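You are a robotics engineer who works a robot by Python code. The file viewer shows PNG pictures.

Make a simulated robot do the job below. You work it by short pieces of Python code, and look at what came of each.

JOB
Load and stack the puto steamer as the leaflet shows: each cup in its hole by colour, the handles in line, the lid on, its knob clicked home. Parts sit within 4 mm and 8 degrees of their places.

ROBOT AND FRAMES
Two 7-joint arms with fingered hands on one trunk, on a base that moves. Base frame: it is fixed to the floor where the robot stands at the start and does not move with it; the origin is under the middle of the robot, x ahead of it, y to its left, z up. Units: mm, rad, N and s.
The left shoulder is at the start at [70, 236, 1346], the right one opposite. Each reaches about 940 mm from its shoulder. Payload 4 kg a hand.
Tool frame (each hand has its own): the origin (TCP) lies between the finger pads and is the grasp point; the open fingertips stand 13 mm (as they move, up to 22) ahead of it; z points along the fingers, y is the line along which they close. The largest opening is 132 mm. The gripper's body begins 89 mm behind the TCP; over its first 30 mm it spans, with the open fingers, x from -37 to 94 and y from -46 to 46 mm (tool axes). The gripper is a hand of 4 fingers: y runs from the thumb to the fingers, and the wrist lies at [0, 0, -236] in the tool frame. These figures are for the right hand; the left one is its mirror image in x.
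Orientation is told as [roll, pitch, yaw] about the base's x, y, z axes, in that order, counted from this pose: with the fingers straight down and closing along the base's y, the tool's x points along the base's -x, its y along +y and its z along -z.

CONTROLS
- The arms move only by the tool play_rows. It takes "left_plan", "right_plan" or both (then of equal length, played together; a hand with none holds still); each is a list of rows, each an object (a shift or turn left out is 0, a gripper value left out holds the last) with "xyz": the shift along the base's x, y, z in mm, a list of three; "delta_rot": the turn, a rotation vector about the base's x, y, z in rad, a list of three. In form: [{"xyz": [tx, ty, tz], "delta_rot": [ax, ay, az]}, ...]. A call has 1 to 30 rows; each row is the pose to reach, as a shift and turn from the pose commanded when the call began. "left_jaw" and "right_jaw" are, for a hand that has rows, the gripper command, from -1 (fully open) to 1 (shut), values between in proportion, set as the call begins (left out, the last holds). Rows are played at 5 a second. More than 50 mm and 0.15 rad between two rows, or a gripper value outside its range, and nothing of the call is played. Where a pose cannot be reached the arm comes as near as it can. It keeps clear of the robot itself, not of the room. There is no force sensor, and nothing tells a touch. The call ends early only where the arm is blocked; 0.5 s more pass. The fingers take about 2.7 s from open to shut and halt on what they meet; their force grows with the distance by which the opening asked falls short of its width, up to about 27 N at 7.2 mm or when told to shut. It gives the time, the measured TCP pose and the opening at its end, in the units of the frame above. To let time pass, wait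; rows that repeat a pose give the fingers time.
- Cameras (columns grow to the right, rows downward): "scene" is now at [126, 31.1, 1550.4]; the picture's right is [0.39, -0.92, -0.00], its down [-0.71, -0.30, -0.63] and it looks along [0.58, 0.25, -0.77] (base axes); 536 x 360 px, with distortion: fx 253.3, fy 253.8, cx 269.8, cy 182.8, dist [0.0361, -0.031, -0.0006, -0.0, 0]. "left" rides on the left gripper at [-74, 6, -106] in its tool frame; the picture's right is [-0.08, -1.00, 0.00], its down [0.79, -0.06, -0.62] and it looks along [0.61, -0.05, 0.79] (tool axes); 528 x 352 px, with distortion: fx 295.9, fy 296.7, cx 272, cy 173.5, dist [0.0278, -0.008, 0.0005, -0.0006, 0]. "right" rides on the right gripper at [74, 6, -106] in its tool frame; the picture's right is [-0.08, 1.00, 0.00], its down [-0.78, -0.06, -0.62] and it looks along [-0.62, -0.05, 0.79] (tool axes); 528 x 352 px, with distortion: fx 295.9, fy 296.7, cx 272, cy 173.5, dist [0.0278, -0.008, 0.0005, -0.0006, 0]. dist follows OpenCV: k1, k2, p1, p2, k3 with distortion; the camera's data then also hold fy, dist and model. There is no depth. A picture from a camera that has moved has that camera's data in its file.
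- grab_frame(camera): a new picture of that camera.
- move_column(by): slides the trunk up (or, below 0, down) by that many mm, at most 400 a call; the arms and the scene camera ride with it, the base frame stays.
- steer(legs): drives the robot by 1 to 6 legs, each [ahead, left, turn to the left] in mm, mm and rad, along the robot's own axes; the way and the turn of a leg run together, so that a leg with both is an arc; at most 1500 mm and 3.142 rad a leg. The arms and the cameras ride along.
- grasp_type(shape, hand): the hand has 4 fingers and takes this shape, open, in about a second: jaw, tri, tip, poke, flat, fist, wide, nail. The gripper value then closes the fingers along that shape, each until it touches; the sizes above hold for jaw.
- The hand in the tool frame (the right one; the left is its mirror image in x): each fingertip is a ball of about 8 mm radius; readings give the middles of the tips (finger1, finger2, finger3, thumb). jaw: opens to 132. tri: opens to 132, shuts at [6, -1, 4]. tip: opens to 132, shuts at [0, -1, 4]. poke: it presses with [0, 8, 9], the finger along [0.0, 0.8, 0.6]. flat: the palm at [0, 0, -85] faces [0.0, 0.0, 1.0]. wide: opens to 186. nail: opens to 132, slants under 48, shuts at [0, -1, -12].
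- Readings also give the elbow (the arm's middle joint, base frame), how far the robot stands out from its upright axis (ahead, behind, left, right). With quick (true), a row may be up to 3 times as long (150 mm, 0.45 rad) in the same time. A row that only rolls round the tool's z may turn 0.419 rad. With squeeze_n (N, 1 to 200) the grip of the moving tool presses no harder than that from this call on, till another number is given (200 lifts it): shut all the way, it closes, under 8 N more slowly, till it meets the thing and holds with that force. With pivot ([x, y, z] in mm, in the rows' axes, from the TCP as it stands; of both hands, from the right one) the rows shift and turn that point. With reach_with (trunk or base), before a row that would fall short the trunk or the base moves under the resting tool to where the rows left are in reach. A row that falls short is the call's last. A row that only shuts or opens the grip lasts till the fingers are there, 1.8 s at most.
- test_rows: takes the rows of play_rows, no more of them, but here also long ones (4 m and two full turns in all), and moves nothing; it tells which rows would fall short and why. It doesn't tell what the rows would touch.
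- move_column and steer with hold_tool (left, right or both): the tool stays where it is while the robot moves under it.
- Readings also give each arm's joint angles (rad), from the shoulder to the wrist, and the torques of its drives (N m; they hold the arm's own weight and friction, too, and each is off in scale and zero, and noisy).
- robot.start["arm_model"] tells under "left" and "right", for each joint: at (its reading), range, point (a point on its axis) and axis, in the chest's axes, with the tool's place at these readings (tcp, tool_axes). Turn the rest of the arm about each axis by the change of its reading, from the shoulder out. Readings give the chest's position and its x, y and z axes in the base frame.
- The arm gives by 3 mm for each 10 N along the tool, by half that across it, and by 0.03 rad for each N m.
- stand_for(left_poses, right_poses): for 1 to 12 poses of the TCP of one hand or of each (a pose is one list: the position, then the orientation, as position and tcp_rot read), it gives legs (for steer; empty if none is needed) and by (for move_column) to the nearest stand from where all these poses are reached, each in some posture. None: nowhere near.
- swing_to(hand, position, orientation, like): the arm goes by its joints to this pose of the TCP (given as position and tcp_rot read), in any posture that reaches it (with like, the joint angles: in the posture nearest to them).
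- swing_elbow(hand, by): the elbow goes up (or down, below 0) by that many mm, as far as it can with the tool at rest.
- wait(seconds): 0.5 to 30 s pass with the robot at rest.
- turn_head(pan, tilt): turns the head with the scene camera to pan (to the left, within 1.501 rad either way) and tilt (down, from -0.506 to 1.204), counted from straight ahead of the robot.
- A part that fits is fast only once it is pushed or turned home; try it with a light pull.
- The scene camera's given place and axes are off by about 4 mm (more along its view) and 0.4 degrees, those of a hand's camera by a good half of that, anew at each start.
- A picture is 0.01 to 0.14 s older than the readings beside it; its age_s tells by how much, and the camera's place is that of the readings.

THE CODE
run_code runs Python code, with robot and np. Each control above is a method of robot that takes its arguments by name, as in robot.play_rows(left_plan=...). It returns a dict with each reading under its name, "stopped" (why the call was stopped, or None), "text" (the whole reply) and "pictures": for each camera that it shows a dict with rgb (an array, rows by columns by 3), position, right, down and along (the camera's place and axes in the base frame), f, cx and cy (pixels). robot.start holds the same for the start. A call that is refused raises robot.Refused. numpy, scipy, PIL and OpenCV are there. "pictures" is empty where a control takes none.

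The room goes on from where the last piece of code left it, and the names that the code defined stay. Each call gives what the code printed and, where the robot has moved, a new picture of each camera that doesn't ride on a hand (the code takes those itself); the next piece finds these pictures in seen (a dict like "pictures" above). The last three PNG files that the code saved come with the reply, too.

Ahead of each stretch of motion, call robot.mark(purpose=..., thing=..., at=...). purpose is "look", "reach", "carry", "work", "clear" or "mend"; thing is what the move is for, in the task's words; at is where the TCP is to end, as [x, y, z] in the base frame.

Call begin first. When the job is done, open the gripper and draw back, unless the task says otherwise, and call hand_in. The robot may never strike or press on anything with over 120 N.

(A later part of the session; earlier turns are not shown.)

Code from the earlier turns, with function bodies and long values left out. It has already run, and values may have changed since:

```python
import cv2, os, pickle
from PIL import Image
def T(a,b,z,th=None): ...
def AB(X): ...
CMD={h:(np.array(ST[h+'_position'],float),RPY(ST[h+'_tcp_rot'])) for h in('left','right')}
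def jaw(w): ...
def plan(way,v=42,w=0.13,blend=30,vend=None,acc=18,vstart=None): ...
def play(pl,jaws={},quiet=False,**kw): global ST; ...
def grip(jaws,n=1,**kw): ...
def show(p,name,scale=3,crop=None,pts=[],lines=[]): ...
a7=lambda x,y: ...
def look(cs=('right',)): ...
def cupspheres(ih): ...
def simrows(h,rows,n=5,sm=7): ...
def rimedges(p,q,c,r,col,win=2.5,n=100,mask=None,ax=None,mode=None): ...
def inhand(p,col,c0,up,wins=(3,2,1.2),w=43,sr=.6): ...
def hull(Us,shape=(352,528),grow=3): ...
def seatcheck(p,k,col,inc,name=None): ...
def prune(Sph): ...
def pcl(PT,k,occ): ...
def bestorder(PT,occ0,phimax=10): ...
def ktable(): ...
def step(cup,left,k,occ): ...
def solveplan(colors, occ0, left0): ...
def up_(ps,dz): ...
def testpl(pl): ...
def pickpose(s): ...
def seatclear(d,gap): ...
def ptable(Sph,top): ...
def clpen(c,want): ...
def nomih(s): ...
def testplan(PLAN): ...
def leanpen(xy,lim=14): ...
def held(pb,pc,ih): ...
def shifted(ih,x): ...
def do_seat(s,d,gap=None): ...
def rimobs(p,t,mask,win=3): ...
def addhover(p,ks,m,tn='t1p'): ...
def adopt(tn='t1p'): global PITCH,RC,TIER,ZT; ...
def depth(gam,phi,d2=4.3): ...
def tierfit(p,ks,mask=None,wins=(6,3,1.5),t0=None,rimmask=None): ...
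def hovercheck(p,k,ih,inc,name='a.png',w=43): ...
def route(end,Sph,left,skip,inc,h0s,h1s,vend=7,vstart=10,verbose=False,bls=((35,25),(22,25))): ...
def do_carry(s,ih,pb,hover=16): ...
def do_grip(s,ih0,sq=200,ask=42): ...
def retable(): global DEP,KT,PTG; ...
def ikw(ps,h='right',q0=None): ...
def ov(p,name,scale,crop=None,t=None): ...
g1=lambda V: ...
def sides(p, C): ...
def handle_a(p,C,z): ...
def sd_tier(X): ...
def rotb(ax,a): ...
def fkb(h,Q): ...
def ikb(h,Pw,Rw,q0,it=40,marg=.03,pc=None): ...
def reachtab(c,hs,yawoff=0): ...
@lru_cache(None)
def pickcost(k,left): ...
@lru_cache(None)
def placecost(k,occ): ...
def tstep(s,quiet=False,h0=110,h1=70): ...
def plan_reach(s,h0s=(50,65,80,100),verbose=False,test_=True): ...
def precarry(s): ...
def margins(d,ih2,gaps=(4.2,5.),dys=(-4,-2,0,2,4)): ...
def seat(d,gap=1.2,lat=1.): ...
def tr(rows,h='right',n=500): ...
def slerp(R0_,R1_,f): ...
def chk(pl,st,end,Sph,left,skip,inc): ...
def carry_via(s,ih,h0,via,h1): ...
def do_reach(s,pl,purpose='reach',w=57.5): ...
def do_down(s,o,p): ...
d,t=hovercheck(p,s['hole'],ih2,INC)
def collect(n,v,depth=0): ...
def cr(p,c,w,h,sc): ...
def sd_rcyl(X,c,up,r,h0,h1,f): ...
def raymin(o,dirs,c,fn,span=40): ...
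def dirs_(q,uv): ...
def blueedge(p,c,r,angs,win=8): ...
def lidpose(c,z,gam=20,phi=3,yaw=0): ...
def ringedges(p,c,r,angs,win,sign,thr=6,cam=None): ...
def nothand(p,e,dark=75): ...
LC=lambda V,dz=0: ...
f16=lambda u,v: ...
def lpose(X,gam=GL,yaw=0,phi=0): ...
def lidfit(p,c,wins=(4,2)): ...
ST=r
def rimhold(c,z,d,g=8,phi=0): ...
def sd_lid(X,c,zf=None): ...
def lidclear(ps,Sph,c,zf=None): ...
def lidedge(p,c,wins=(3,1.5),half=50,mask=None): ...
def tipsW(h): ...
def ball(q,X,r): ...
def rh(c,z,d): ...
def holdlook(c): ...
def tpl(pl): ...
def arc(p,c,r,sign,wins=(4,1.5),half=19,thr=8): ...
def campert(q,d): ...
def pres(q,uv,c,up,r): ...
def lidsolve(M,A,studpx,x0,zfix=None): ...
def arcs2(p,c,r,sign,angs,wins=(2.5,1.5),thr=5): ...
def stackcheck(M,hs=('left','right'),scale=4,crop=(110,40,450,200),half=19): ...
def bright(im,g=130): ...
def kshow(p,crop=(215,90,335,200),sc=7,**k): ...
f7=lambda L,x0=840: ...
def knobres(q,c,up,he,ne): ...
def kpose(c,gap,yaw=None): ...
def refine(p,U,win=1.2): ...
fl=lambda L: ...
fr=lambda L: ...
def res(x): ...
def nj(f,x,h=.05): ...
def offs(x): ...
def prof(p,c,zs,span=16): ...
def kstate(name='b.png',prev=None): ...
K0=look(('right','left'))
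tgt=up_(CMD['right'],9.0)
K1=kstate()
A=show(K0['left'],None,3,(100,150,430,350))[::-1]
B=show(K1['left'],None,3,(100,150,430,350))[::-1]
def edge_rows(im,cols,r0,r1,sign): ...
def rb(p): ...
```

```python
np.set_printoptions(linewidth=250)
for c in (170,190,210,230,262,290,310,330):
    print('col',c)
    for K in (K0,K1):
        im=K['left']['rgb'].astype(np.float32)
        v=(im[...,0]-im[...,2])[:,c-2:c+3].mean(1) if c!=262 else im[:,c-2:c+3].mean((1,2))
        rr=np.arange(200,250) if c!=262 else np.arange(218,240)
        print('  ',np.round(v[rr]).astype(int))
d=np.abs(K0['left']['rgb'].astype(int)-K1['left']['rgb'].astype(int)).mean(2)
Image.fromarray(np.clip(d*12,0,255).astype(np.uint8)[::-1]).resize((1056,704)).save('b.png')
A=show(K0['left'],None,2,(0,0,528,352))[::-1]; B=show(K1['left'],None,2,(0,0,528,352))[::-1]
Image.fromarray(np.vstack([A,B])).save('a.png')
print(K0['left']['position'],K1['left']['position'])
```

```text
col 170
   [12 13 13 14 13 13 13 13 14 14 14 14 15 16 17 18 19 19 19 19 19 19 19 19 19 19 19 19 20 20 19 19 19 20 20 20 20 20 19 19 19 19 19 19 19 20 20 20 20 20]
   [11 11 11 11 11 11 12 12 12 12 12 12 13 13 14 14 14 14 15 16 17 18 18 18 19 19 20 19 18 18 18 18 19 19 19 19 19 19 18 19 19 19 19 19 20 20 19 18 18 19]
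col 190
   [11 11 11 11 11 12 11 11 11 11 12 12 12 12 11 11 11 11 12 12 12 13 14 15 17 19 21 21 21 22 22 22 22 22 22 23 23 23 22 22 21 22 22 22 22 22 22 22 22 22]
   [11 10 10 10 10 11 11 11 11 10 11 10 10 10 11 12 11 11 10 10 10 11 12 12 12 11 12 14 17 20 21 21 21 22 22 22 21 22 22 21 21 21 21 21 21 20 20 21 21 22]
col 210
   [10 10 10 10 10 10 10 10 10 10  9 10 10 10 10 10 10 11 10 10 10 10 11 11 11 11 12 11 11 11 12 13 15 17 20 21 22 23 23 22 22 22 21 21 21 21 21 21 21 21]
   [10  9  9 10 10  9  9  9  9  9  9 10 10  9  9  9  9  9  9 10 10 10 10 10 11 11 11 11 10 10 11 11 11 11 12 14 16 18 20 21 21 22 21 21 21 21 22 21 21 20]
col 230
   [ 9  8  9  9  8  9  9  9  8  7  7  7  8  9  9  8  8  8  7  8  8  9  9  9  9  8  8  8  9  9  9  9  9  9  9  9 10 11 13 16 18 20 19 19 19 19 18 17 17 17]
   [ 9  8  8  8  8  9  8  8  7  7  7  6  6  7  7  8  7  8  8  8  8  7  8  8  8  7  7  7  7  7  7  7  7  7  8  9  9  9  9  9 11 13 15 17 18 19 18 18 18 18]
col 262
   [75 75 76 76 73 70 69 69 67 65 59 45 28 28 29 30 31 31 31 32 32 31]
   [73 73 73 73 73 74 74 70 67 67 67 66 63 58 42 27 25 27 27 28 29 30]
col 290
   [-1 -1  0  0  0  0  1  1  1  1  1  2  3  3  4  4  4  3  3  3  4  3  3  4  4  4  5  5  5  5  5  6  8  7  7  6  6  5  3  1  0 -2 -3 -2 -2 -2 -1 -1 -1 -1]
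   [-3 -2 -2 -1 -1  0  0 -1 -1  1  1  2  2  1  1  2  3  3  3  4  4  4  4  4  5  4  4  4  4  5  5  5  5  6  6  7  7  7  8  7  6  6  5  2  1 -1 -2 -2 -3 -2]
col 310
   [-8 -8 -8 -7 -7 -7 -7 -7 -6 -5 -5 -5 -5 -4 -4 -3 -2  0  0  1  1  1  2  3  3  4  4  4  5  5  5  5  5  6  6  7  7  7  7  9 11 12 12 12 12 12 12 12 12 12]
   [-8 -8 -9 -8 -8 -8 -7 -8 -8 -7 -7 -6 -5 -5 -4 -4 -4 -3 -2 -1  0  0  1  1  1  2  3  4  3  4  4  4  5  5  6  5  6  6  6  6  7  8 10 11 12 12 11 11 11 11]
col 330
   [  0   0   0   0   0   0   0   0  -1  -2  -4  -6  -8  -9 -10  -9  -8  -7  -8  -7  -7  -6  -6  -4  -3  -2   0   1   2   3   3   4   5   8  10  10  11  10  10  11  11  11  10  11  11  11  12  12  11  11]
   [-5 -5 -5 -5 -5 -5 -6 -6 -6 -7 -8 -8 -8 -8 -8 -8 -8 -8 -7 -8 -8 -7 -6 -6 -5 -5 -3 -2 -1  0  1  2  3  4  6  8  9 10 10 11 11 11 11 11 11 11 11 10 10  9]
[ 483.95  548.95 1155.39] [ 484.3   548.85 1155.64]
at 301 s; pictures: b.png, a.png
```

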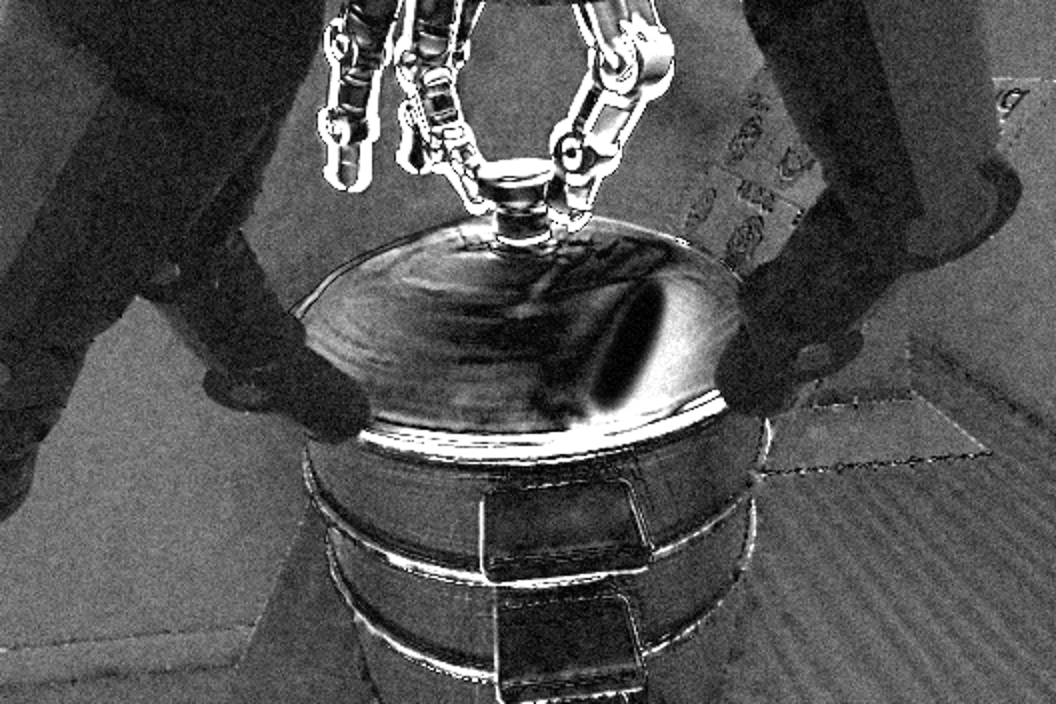

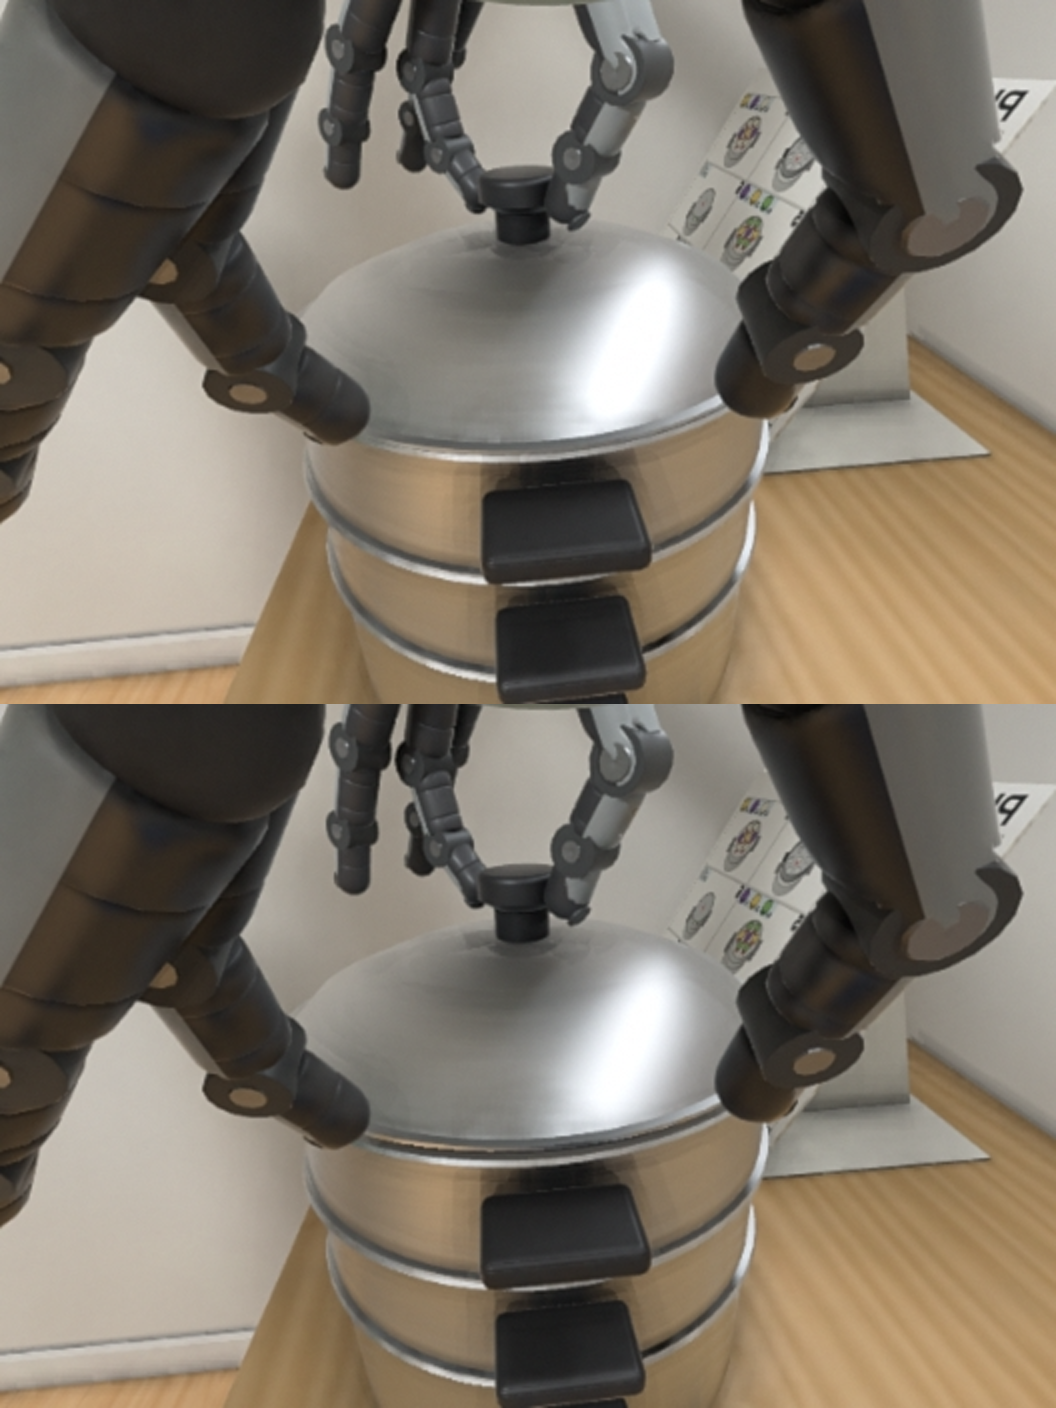

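```python
c0=CMD['right']; tgt=up_(c0,-4.0)
robot.mark(purpose='work',thing='knob',at=[float(x) for x in tgt[0]])
r=play({'right':[up_(c0,d) for d in (-2.2,-4.0)]},{})
print(ST['right_position'],ST['right_opening'],ST['right_joint torques'])
K2=kstate()
A=show(K0['left'],None,4,(140,100,400,260))[::-1]; B=show(K2['left'],None,4,(140,100,400,260))[::-1]
Image.fromarray(np.vstack([A,B])).save('a.png')
```

```text
right abz [ 671.03   52.99 1107.6 ] err [1.2  1.   0.39] rot err [ 4.  3. -3.] open 31.6
t 301.7 stopped None chest [ 172.71  226.35 1352.3 ]
[591.1, 322.0, 1107.6] 31.6 [15.51, -1.75, 5.86, -3.77, -0.19, -0.25, -0.02]
neck bottom over stud base [1.07 1.15 1.32 1.41]
at 302 s; pictures: scene, b.png, a.png
```

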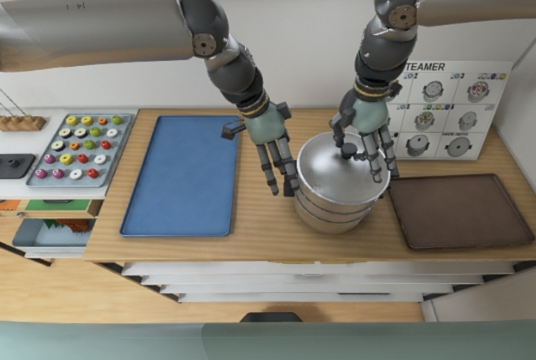

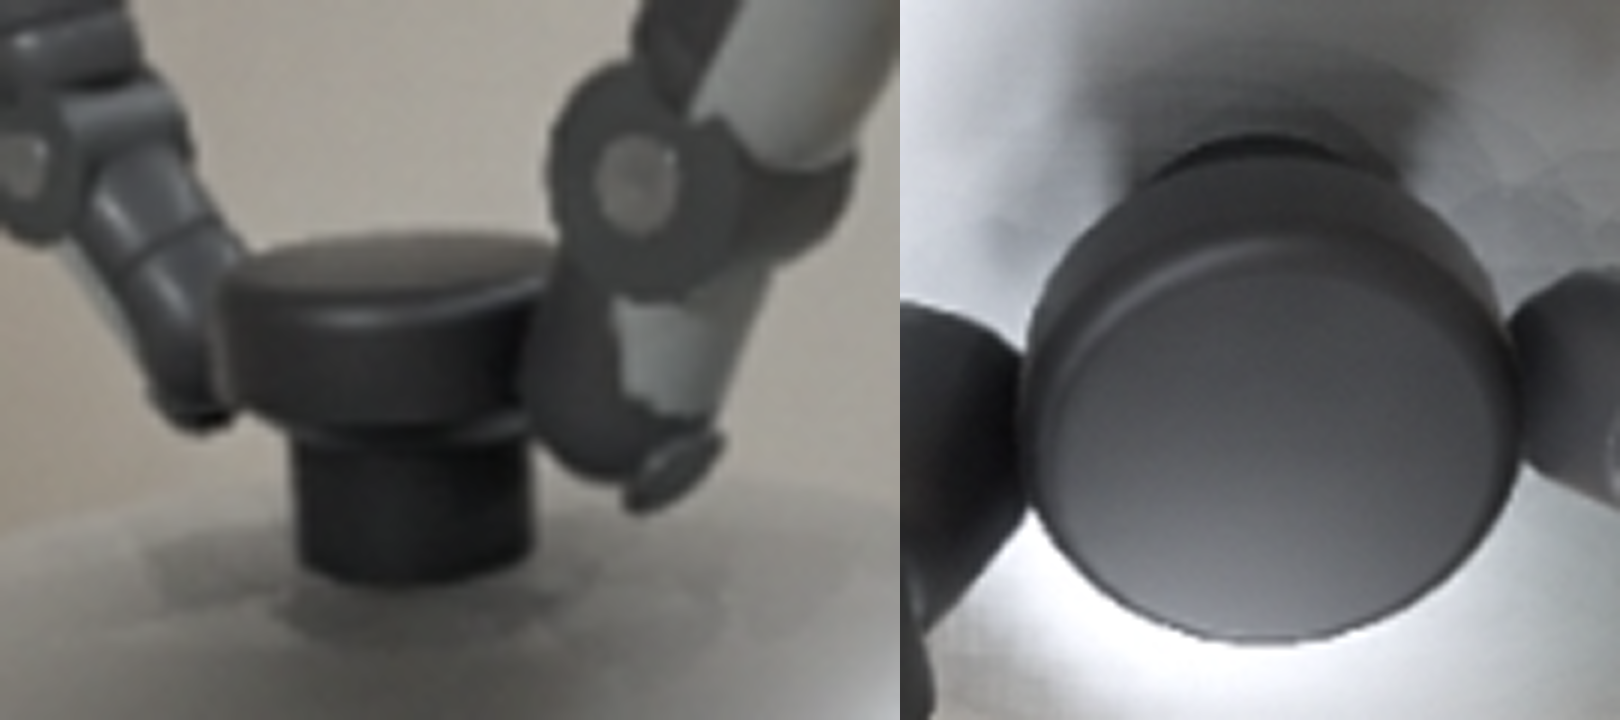

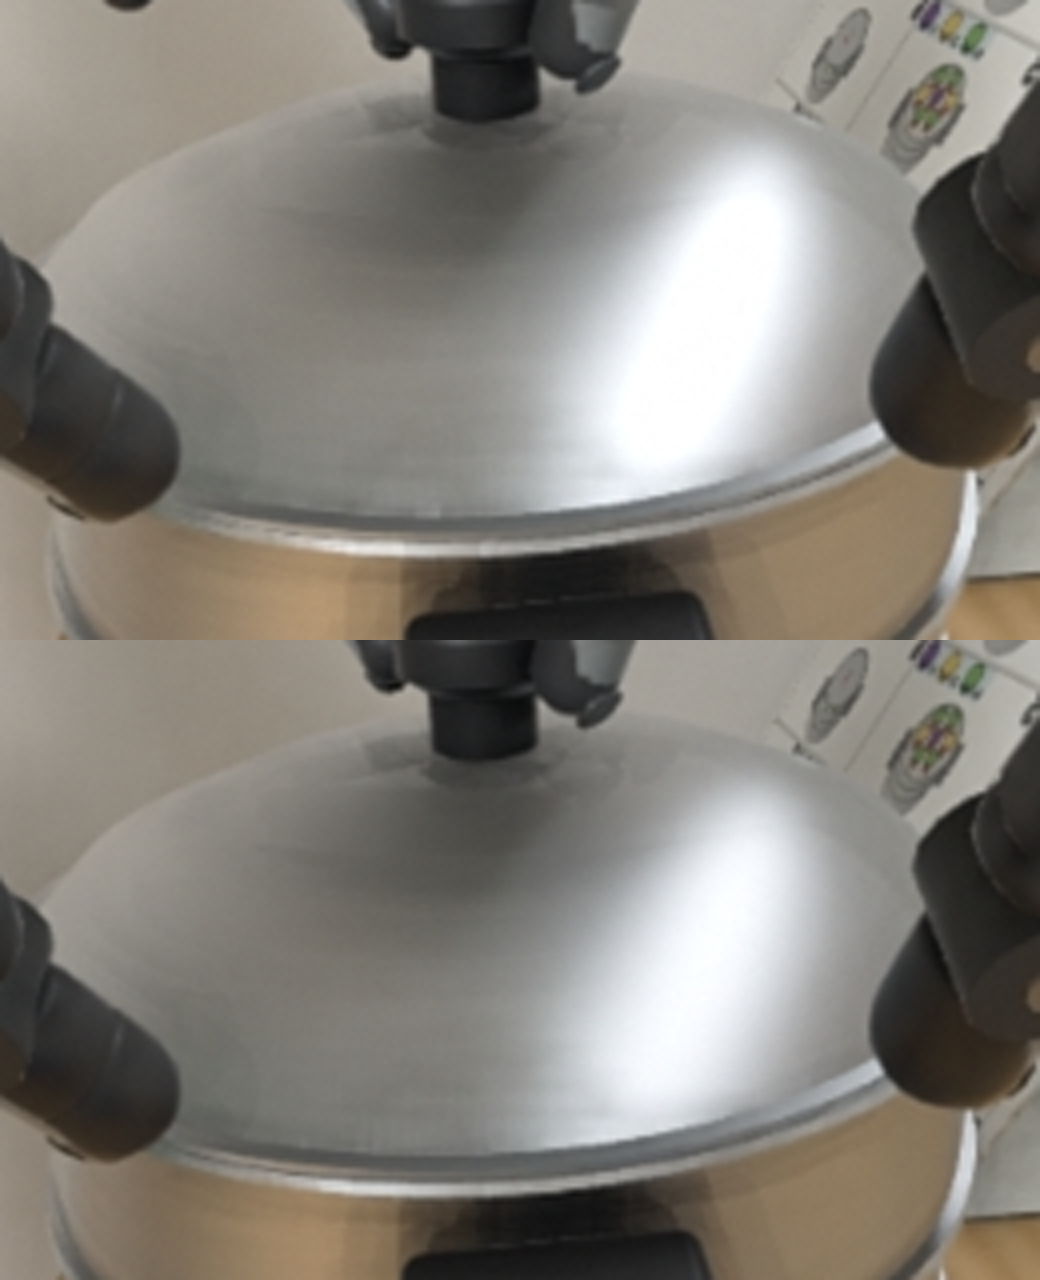

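```python
stackcheck(K2,hs=('left',),crop=(130,10,410,170))
cR=CMD['right']; cL=CMD['left']
aR=AB(cR[0]); aL=AB(cL[0]); print(aR,aL)
wayR=[(T(aR[0],aR[1],aR[2]+62),cR[1]),(T(650,-150,1185),cR[1])]
wayL=[(T(aL[0],aL[1]+25,aL[2]+20),cL[1]),(T(655,330,1150),cL[1])]
PLO=plan({'right':wayR,'left':wayL},v=40,blend=25,vstart=8)
print(len(PLO['right']),testpl(PLO))
for a,b in zip(PLO['right'],PLO['left']): print(np.round(AB(a[0]),1),np.round(AB(b[0]),1))
```

```text
Traceback (most recent call last):
  File "code16", line 48, in <lambda>
    elif fix=='zr': f=lambda x:cres(q,uv,np.r_[x[:2],c[2]],r); x0=c[:2]
                               ~~~~^^^^^^^^^^^^^^^^^^^^^^^^^^
  File "code16", line 41, in cres
    X=onz(q,uv,c[2]); d=X-c; d[:,2]=0; d/=np.linalg.norm(d,axis=1)[:,None]
  File "code3", line 22, in onz
    d=ray(p,uv); o=np.array(p['position'])
  File "code3", line 9, in ray
    n=cv2.undistortPoints(np.array(uv,float).reshape(-1,1,2),K(p),np.array(p['dist'],float)).reshape(-1,2)
                                                             ~^^^
TypeError: 'dict' object is not callable
at 302 s; pictures: none, as the robot has not moved
```

```python
def K(p): return np.array([[p['f'],0,p['cx']],[0,p.get('fy',p['f']),p['cy']],[0,0,1.]])
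print([k for k in K2['left'] if k!='rgb'],K(K2['left']))
stackcheck(K0,hs=('left',),crop=(130,10,410,170))
stackcheck(K2,hs=('left',),crop=(130,10,410,170))
cR=CMD['right']; cL=CMD['left']
aR=AB(cR[0]); aL=AB(cL[0]); print(aR,aL)
wayR=[(T(aR[0],aR[1],aR[2]+62),cR[1]),(T(650,-150,1185),cR[1])]
wayL=[(T(aL[0],aL[1]+25,aL[2]+20),cL[1]),(T(655,330,1150),cL[1])]
PLO=plan({'right':wayR,'left':wayL},v=40,blend=25,vstart=8)
print(len(PLO['right']),testpl(PLO))
for a_,b_ in zip(PLO['right'],PLO['left']): print(np.round(AB(a_[0]),1),np.round(AB(b_[0]),1))
```

```text
['position', 'right', 'down', 'along', 'f', 'cx', 'cy', 'fy', 'dist', 'model', 'age_s', 'cam', 'tcp'] [[295.9   0.  272. ]
 [  0.  296.7 173.5]
 [  0.    0.    1. ]]
left lid [671.32  53.07] 51 tier2 [671.88  52.81] 51 tier1 [671.84  52.  ] 54
left lid [671.24  52.53] 51 tier2 [672.18  52.8 ] 51 tier1 [671.83  51.96] 54
[ 669.83   51.98 1107.21] [ 671.4  192.  1090. ]
10 True
[ 669.8   52.  1114.7] [ 671.4  195.  1092.4]
[ 669.8   52.  1128.9] [ 671.4  200.7 1097. ]
[ 669.8   51.6 1150.4] [ 671.3  210.  1104. ]
[ 668.    33.8 1170.1] [ 669.7  227.8 1113.4]
[ 664.6   -1.5 1173.4] [ 667.1  246.9 1120.6]
[ 661.   -38.4 1176.3] [ 664.1  267.6 1127.9]
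[ 657.3  -75.8 1179.2] [ 661.   288.5 1135.3]
[ 653.6 -113.1 1182.1] [ 658.   309.4 1142.7]
[ 651.  -139.4 1184.2] [ 655.9  324.1 1147.9]
[ 650. -150. 1185.] [ 655.  330. 1150.]
at 302 s; pictures: scene, a.png
```

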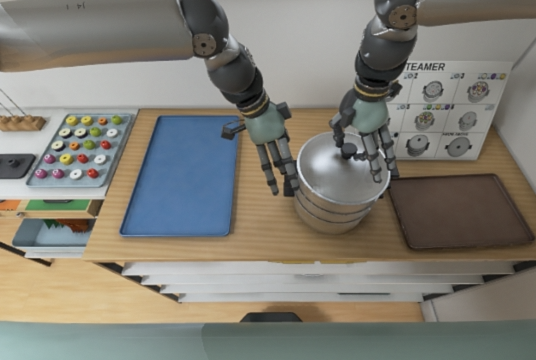

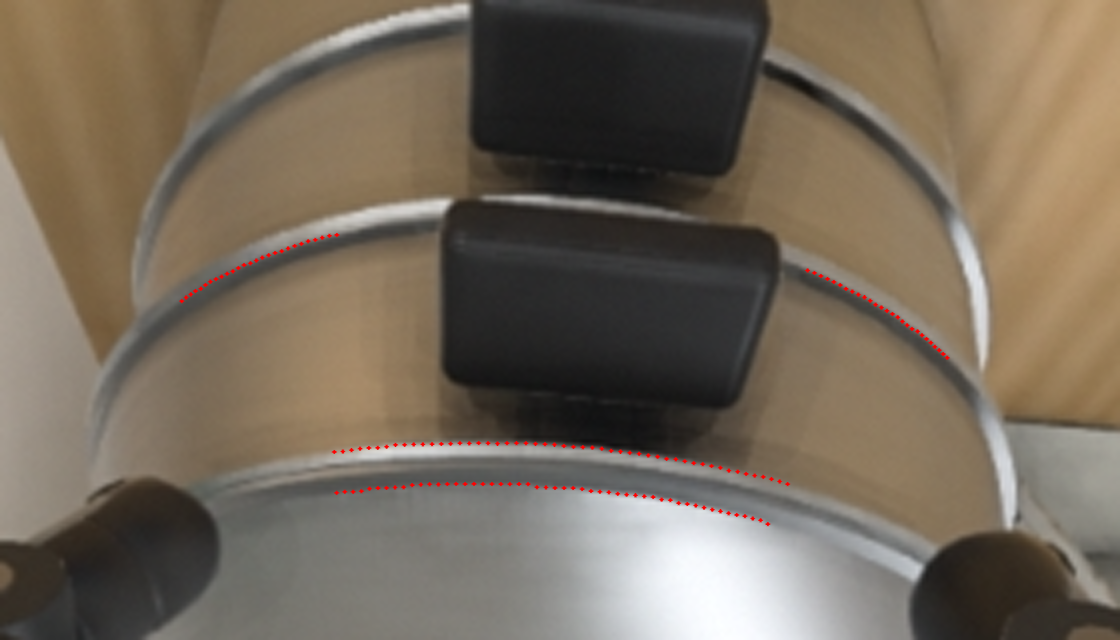

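```python
robot.mark(purpose='clear',thing='knob',at=[float(x) for x in wayR[-1][0]])
grip({'right':jaw(48)})
play(PLO,{'right':-1,'left':-1})
KF=look(('scene','left','right'))
Image.fromarray(np.vstack([show(KF['left'],None,2,(0,0,528,352))[::-1,::-1],show(KF['right'],None,2,(0,0,528,352))])).save('a.png')
Image.fromarray(show(KF['scene'],None,5,(230,50,536,270))).save('b.png')
```

```text
right abz [ 671.05   52.54 1107.4 ] err [1.21 0.56 0.19] rot err [ 4.  5. -5.] open 47.4
t 303.3 stopped None chest [ 172.85  226.18 1352.3 ]
right abz [ 651.51 -151.09 1186.2 ] err [ 1.51 -1.09  1.2 ] rot err [-2.  5. -2.] open 131.9
left abz [ 655.48  330.11 1151.2 ] err [0.48 0.11 1.2 ] rot err [ 3. -2.  4.] open 131.8
t 306.1 stopped None chest [ 171.24  227.23 1351.9 ]
at 306 s; pictures: scene, a.png, b.png
```

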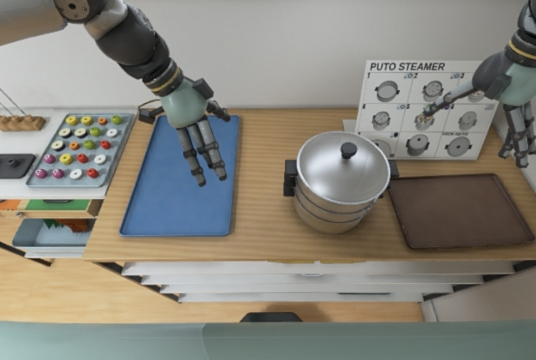

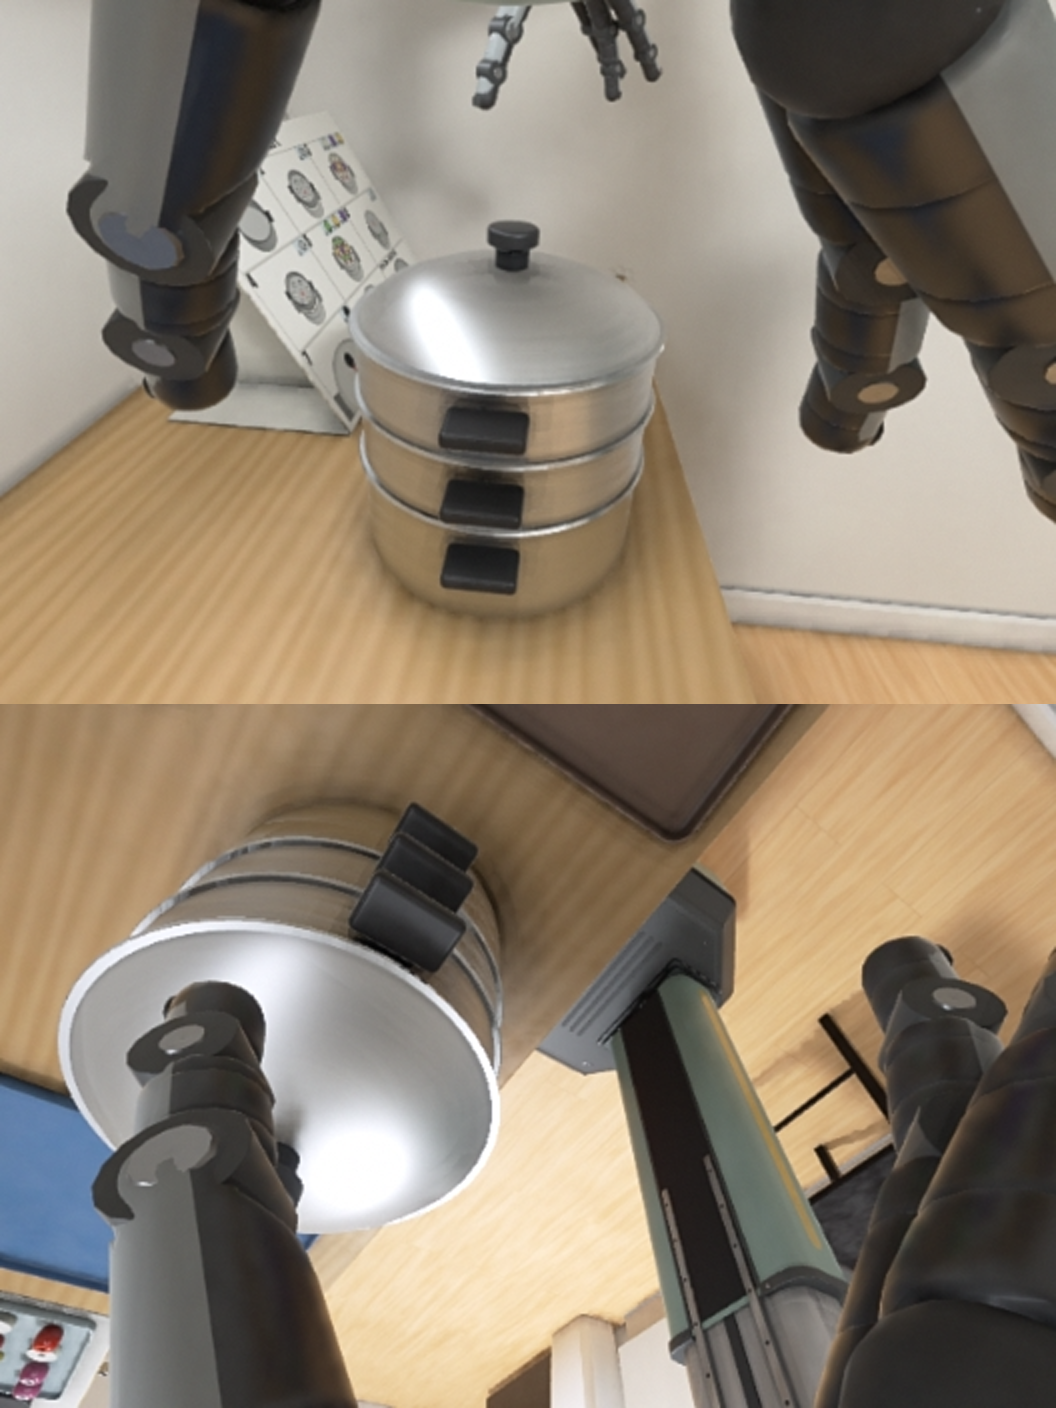

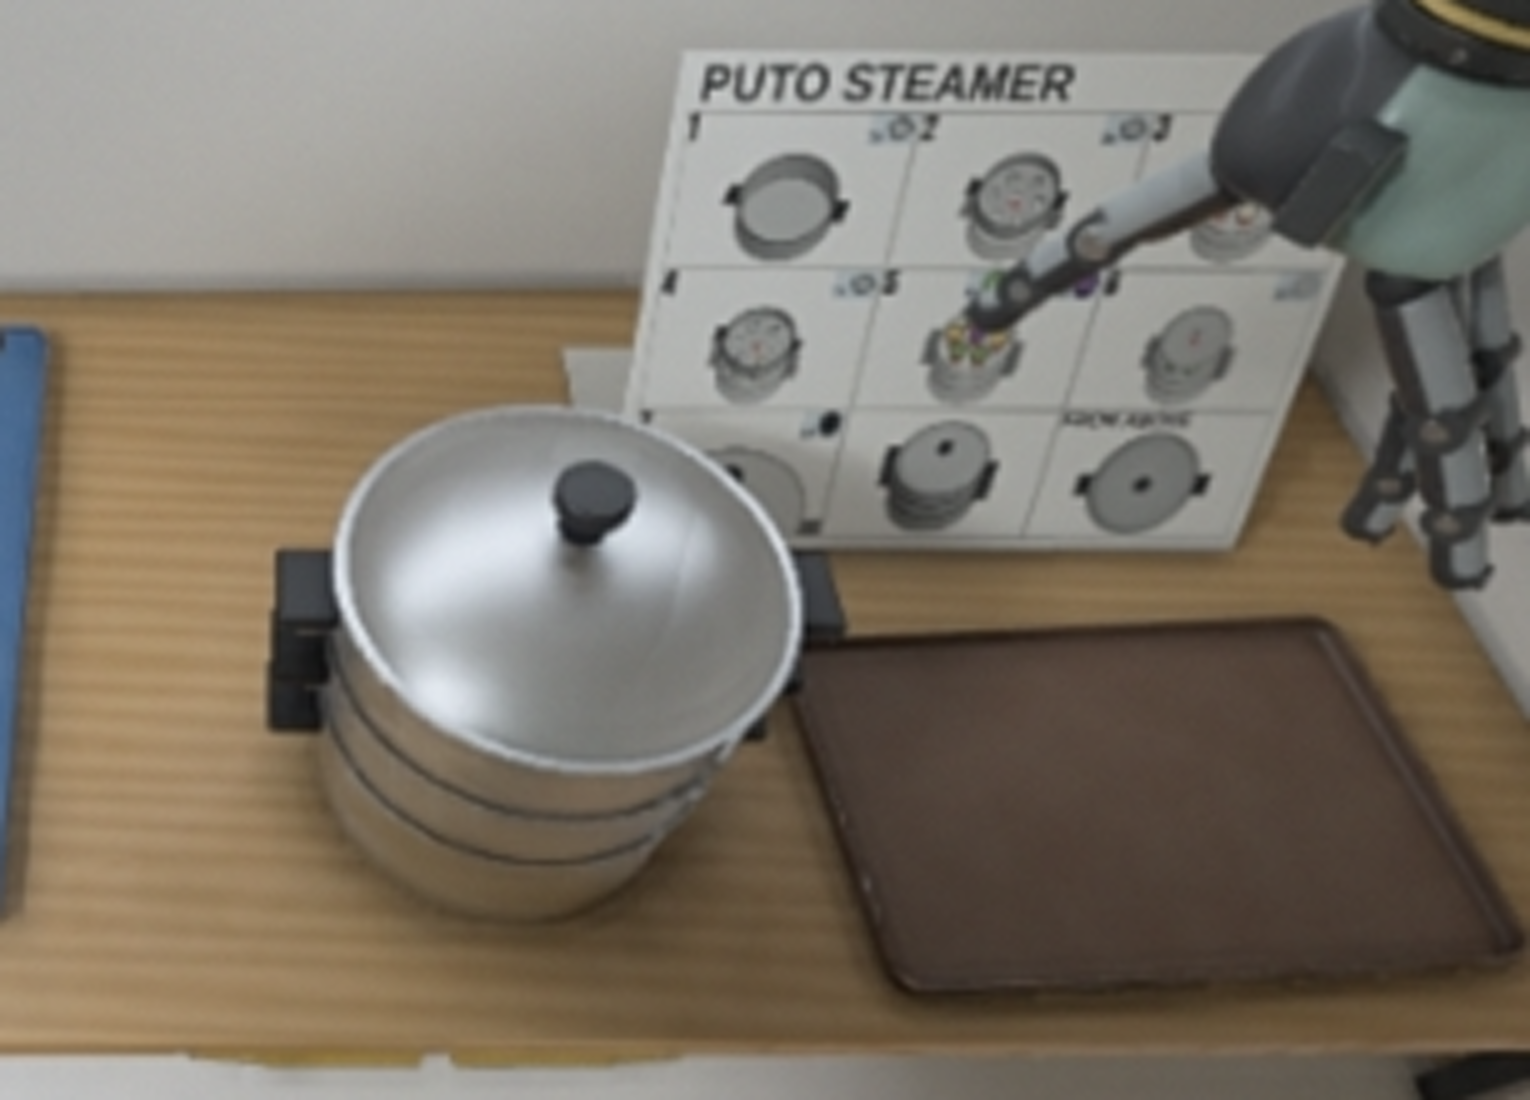

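Request:
hand_in()

```text
Handed in.
```

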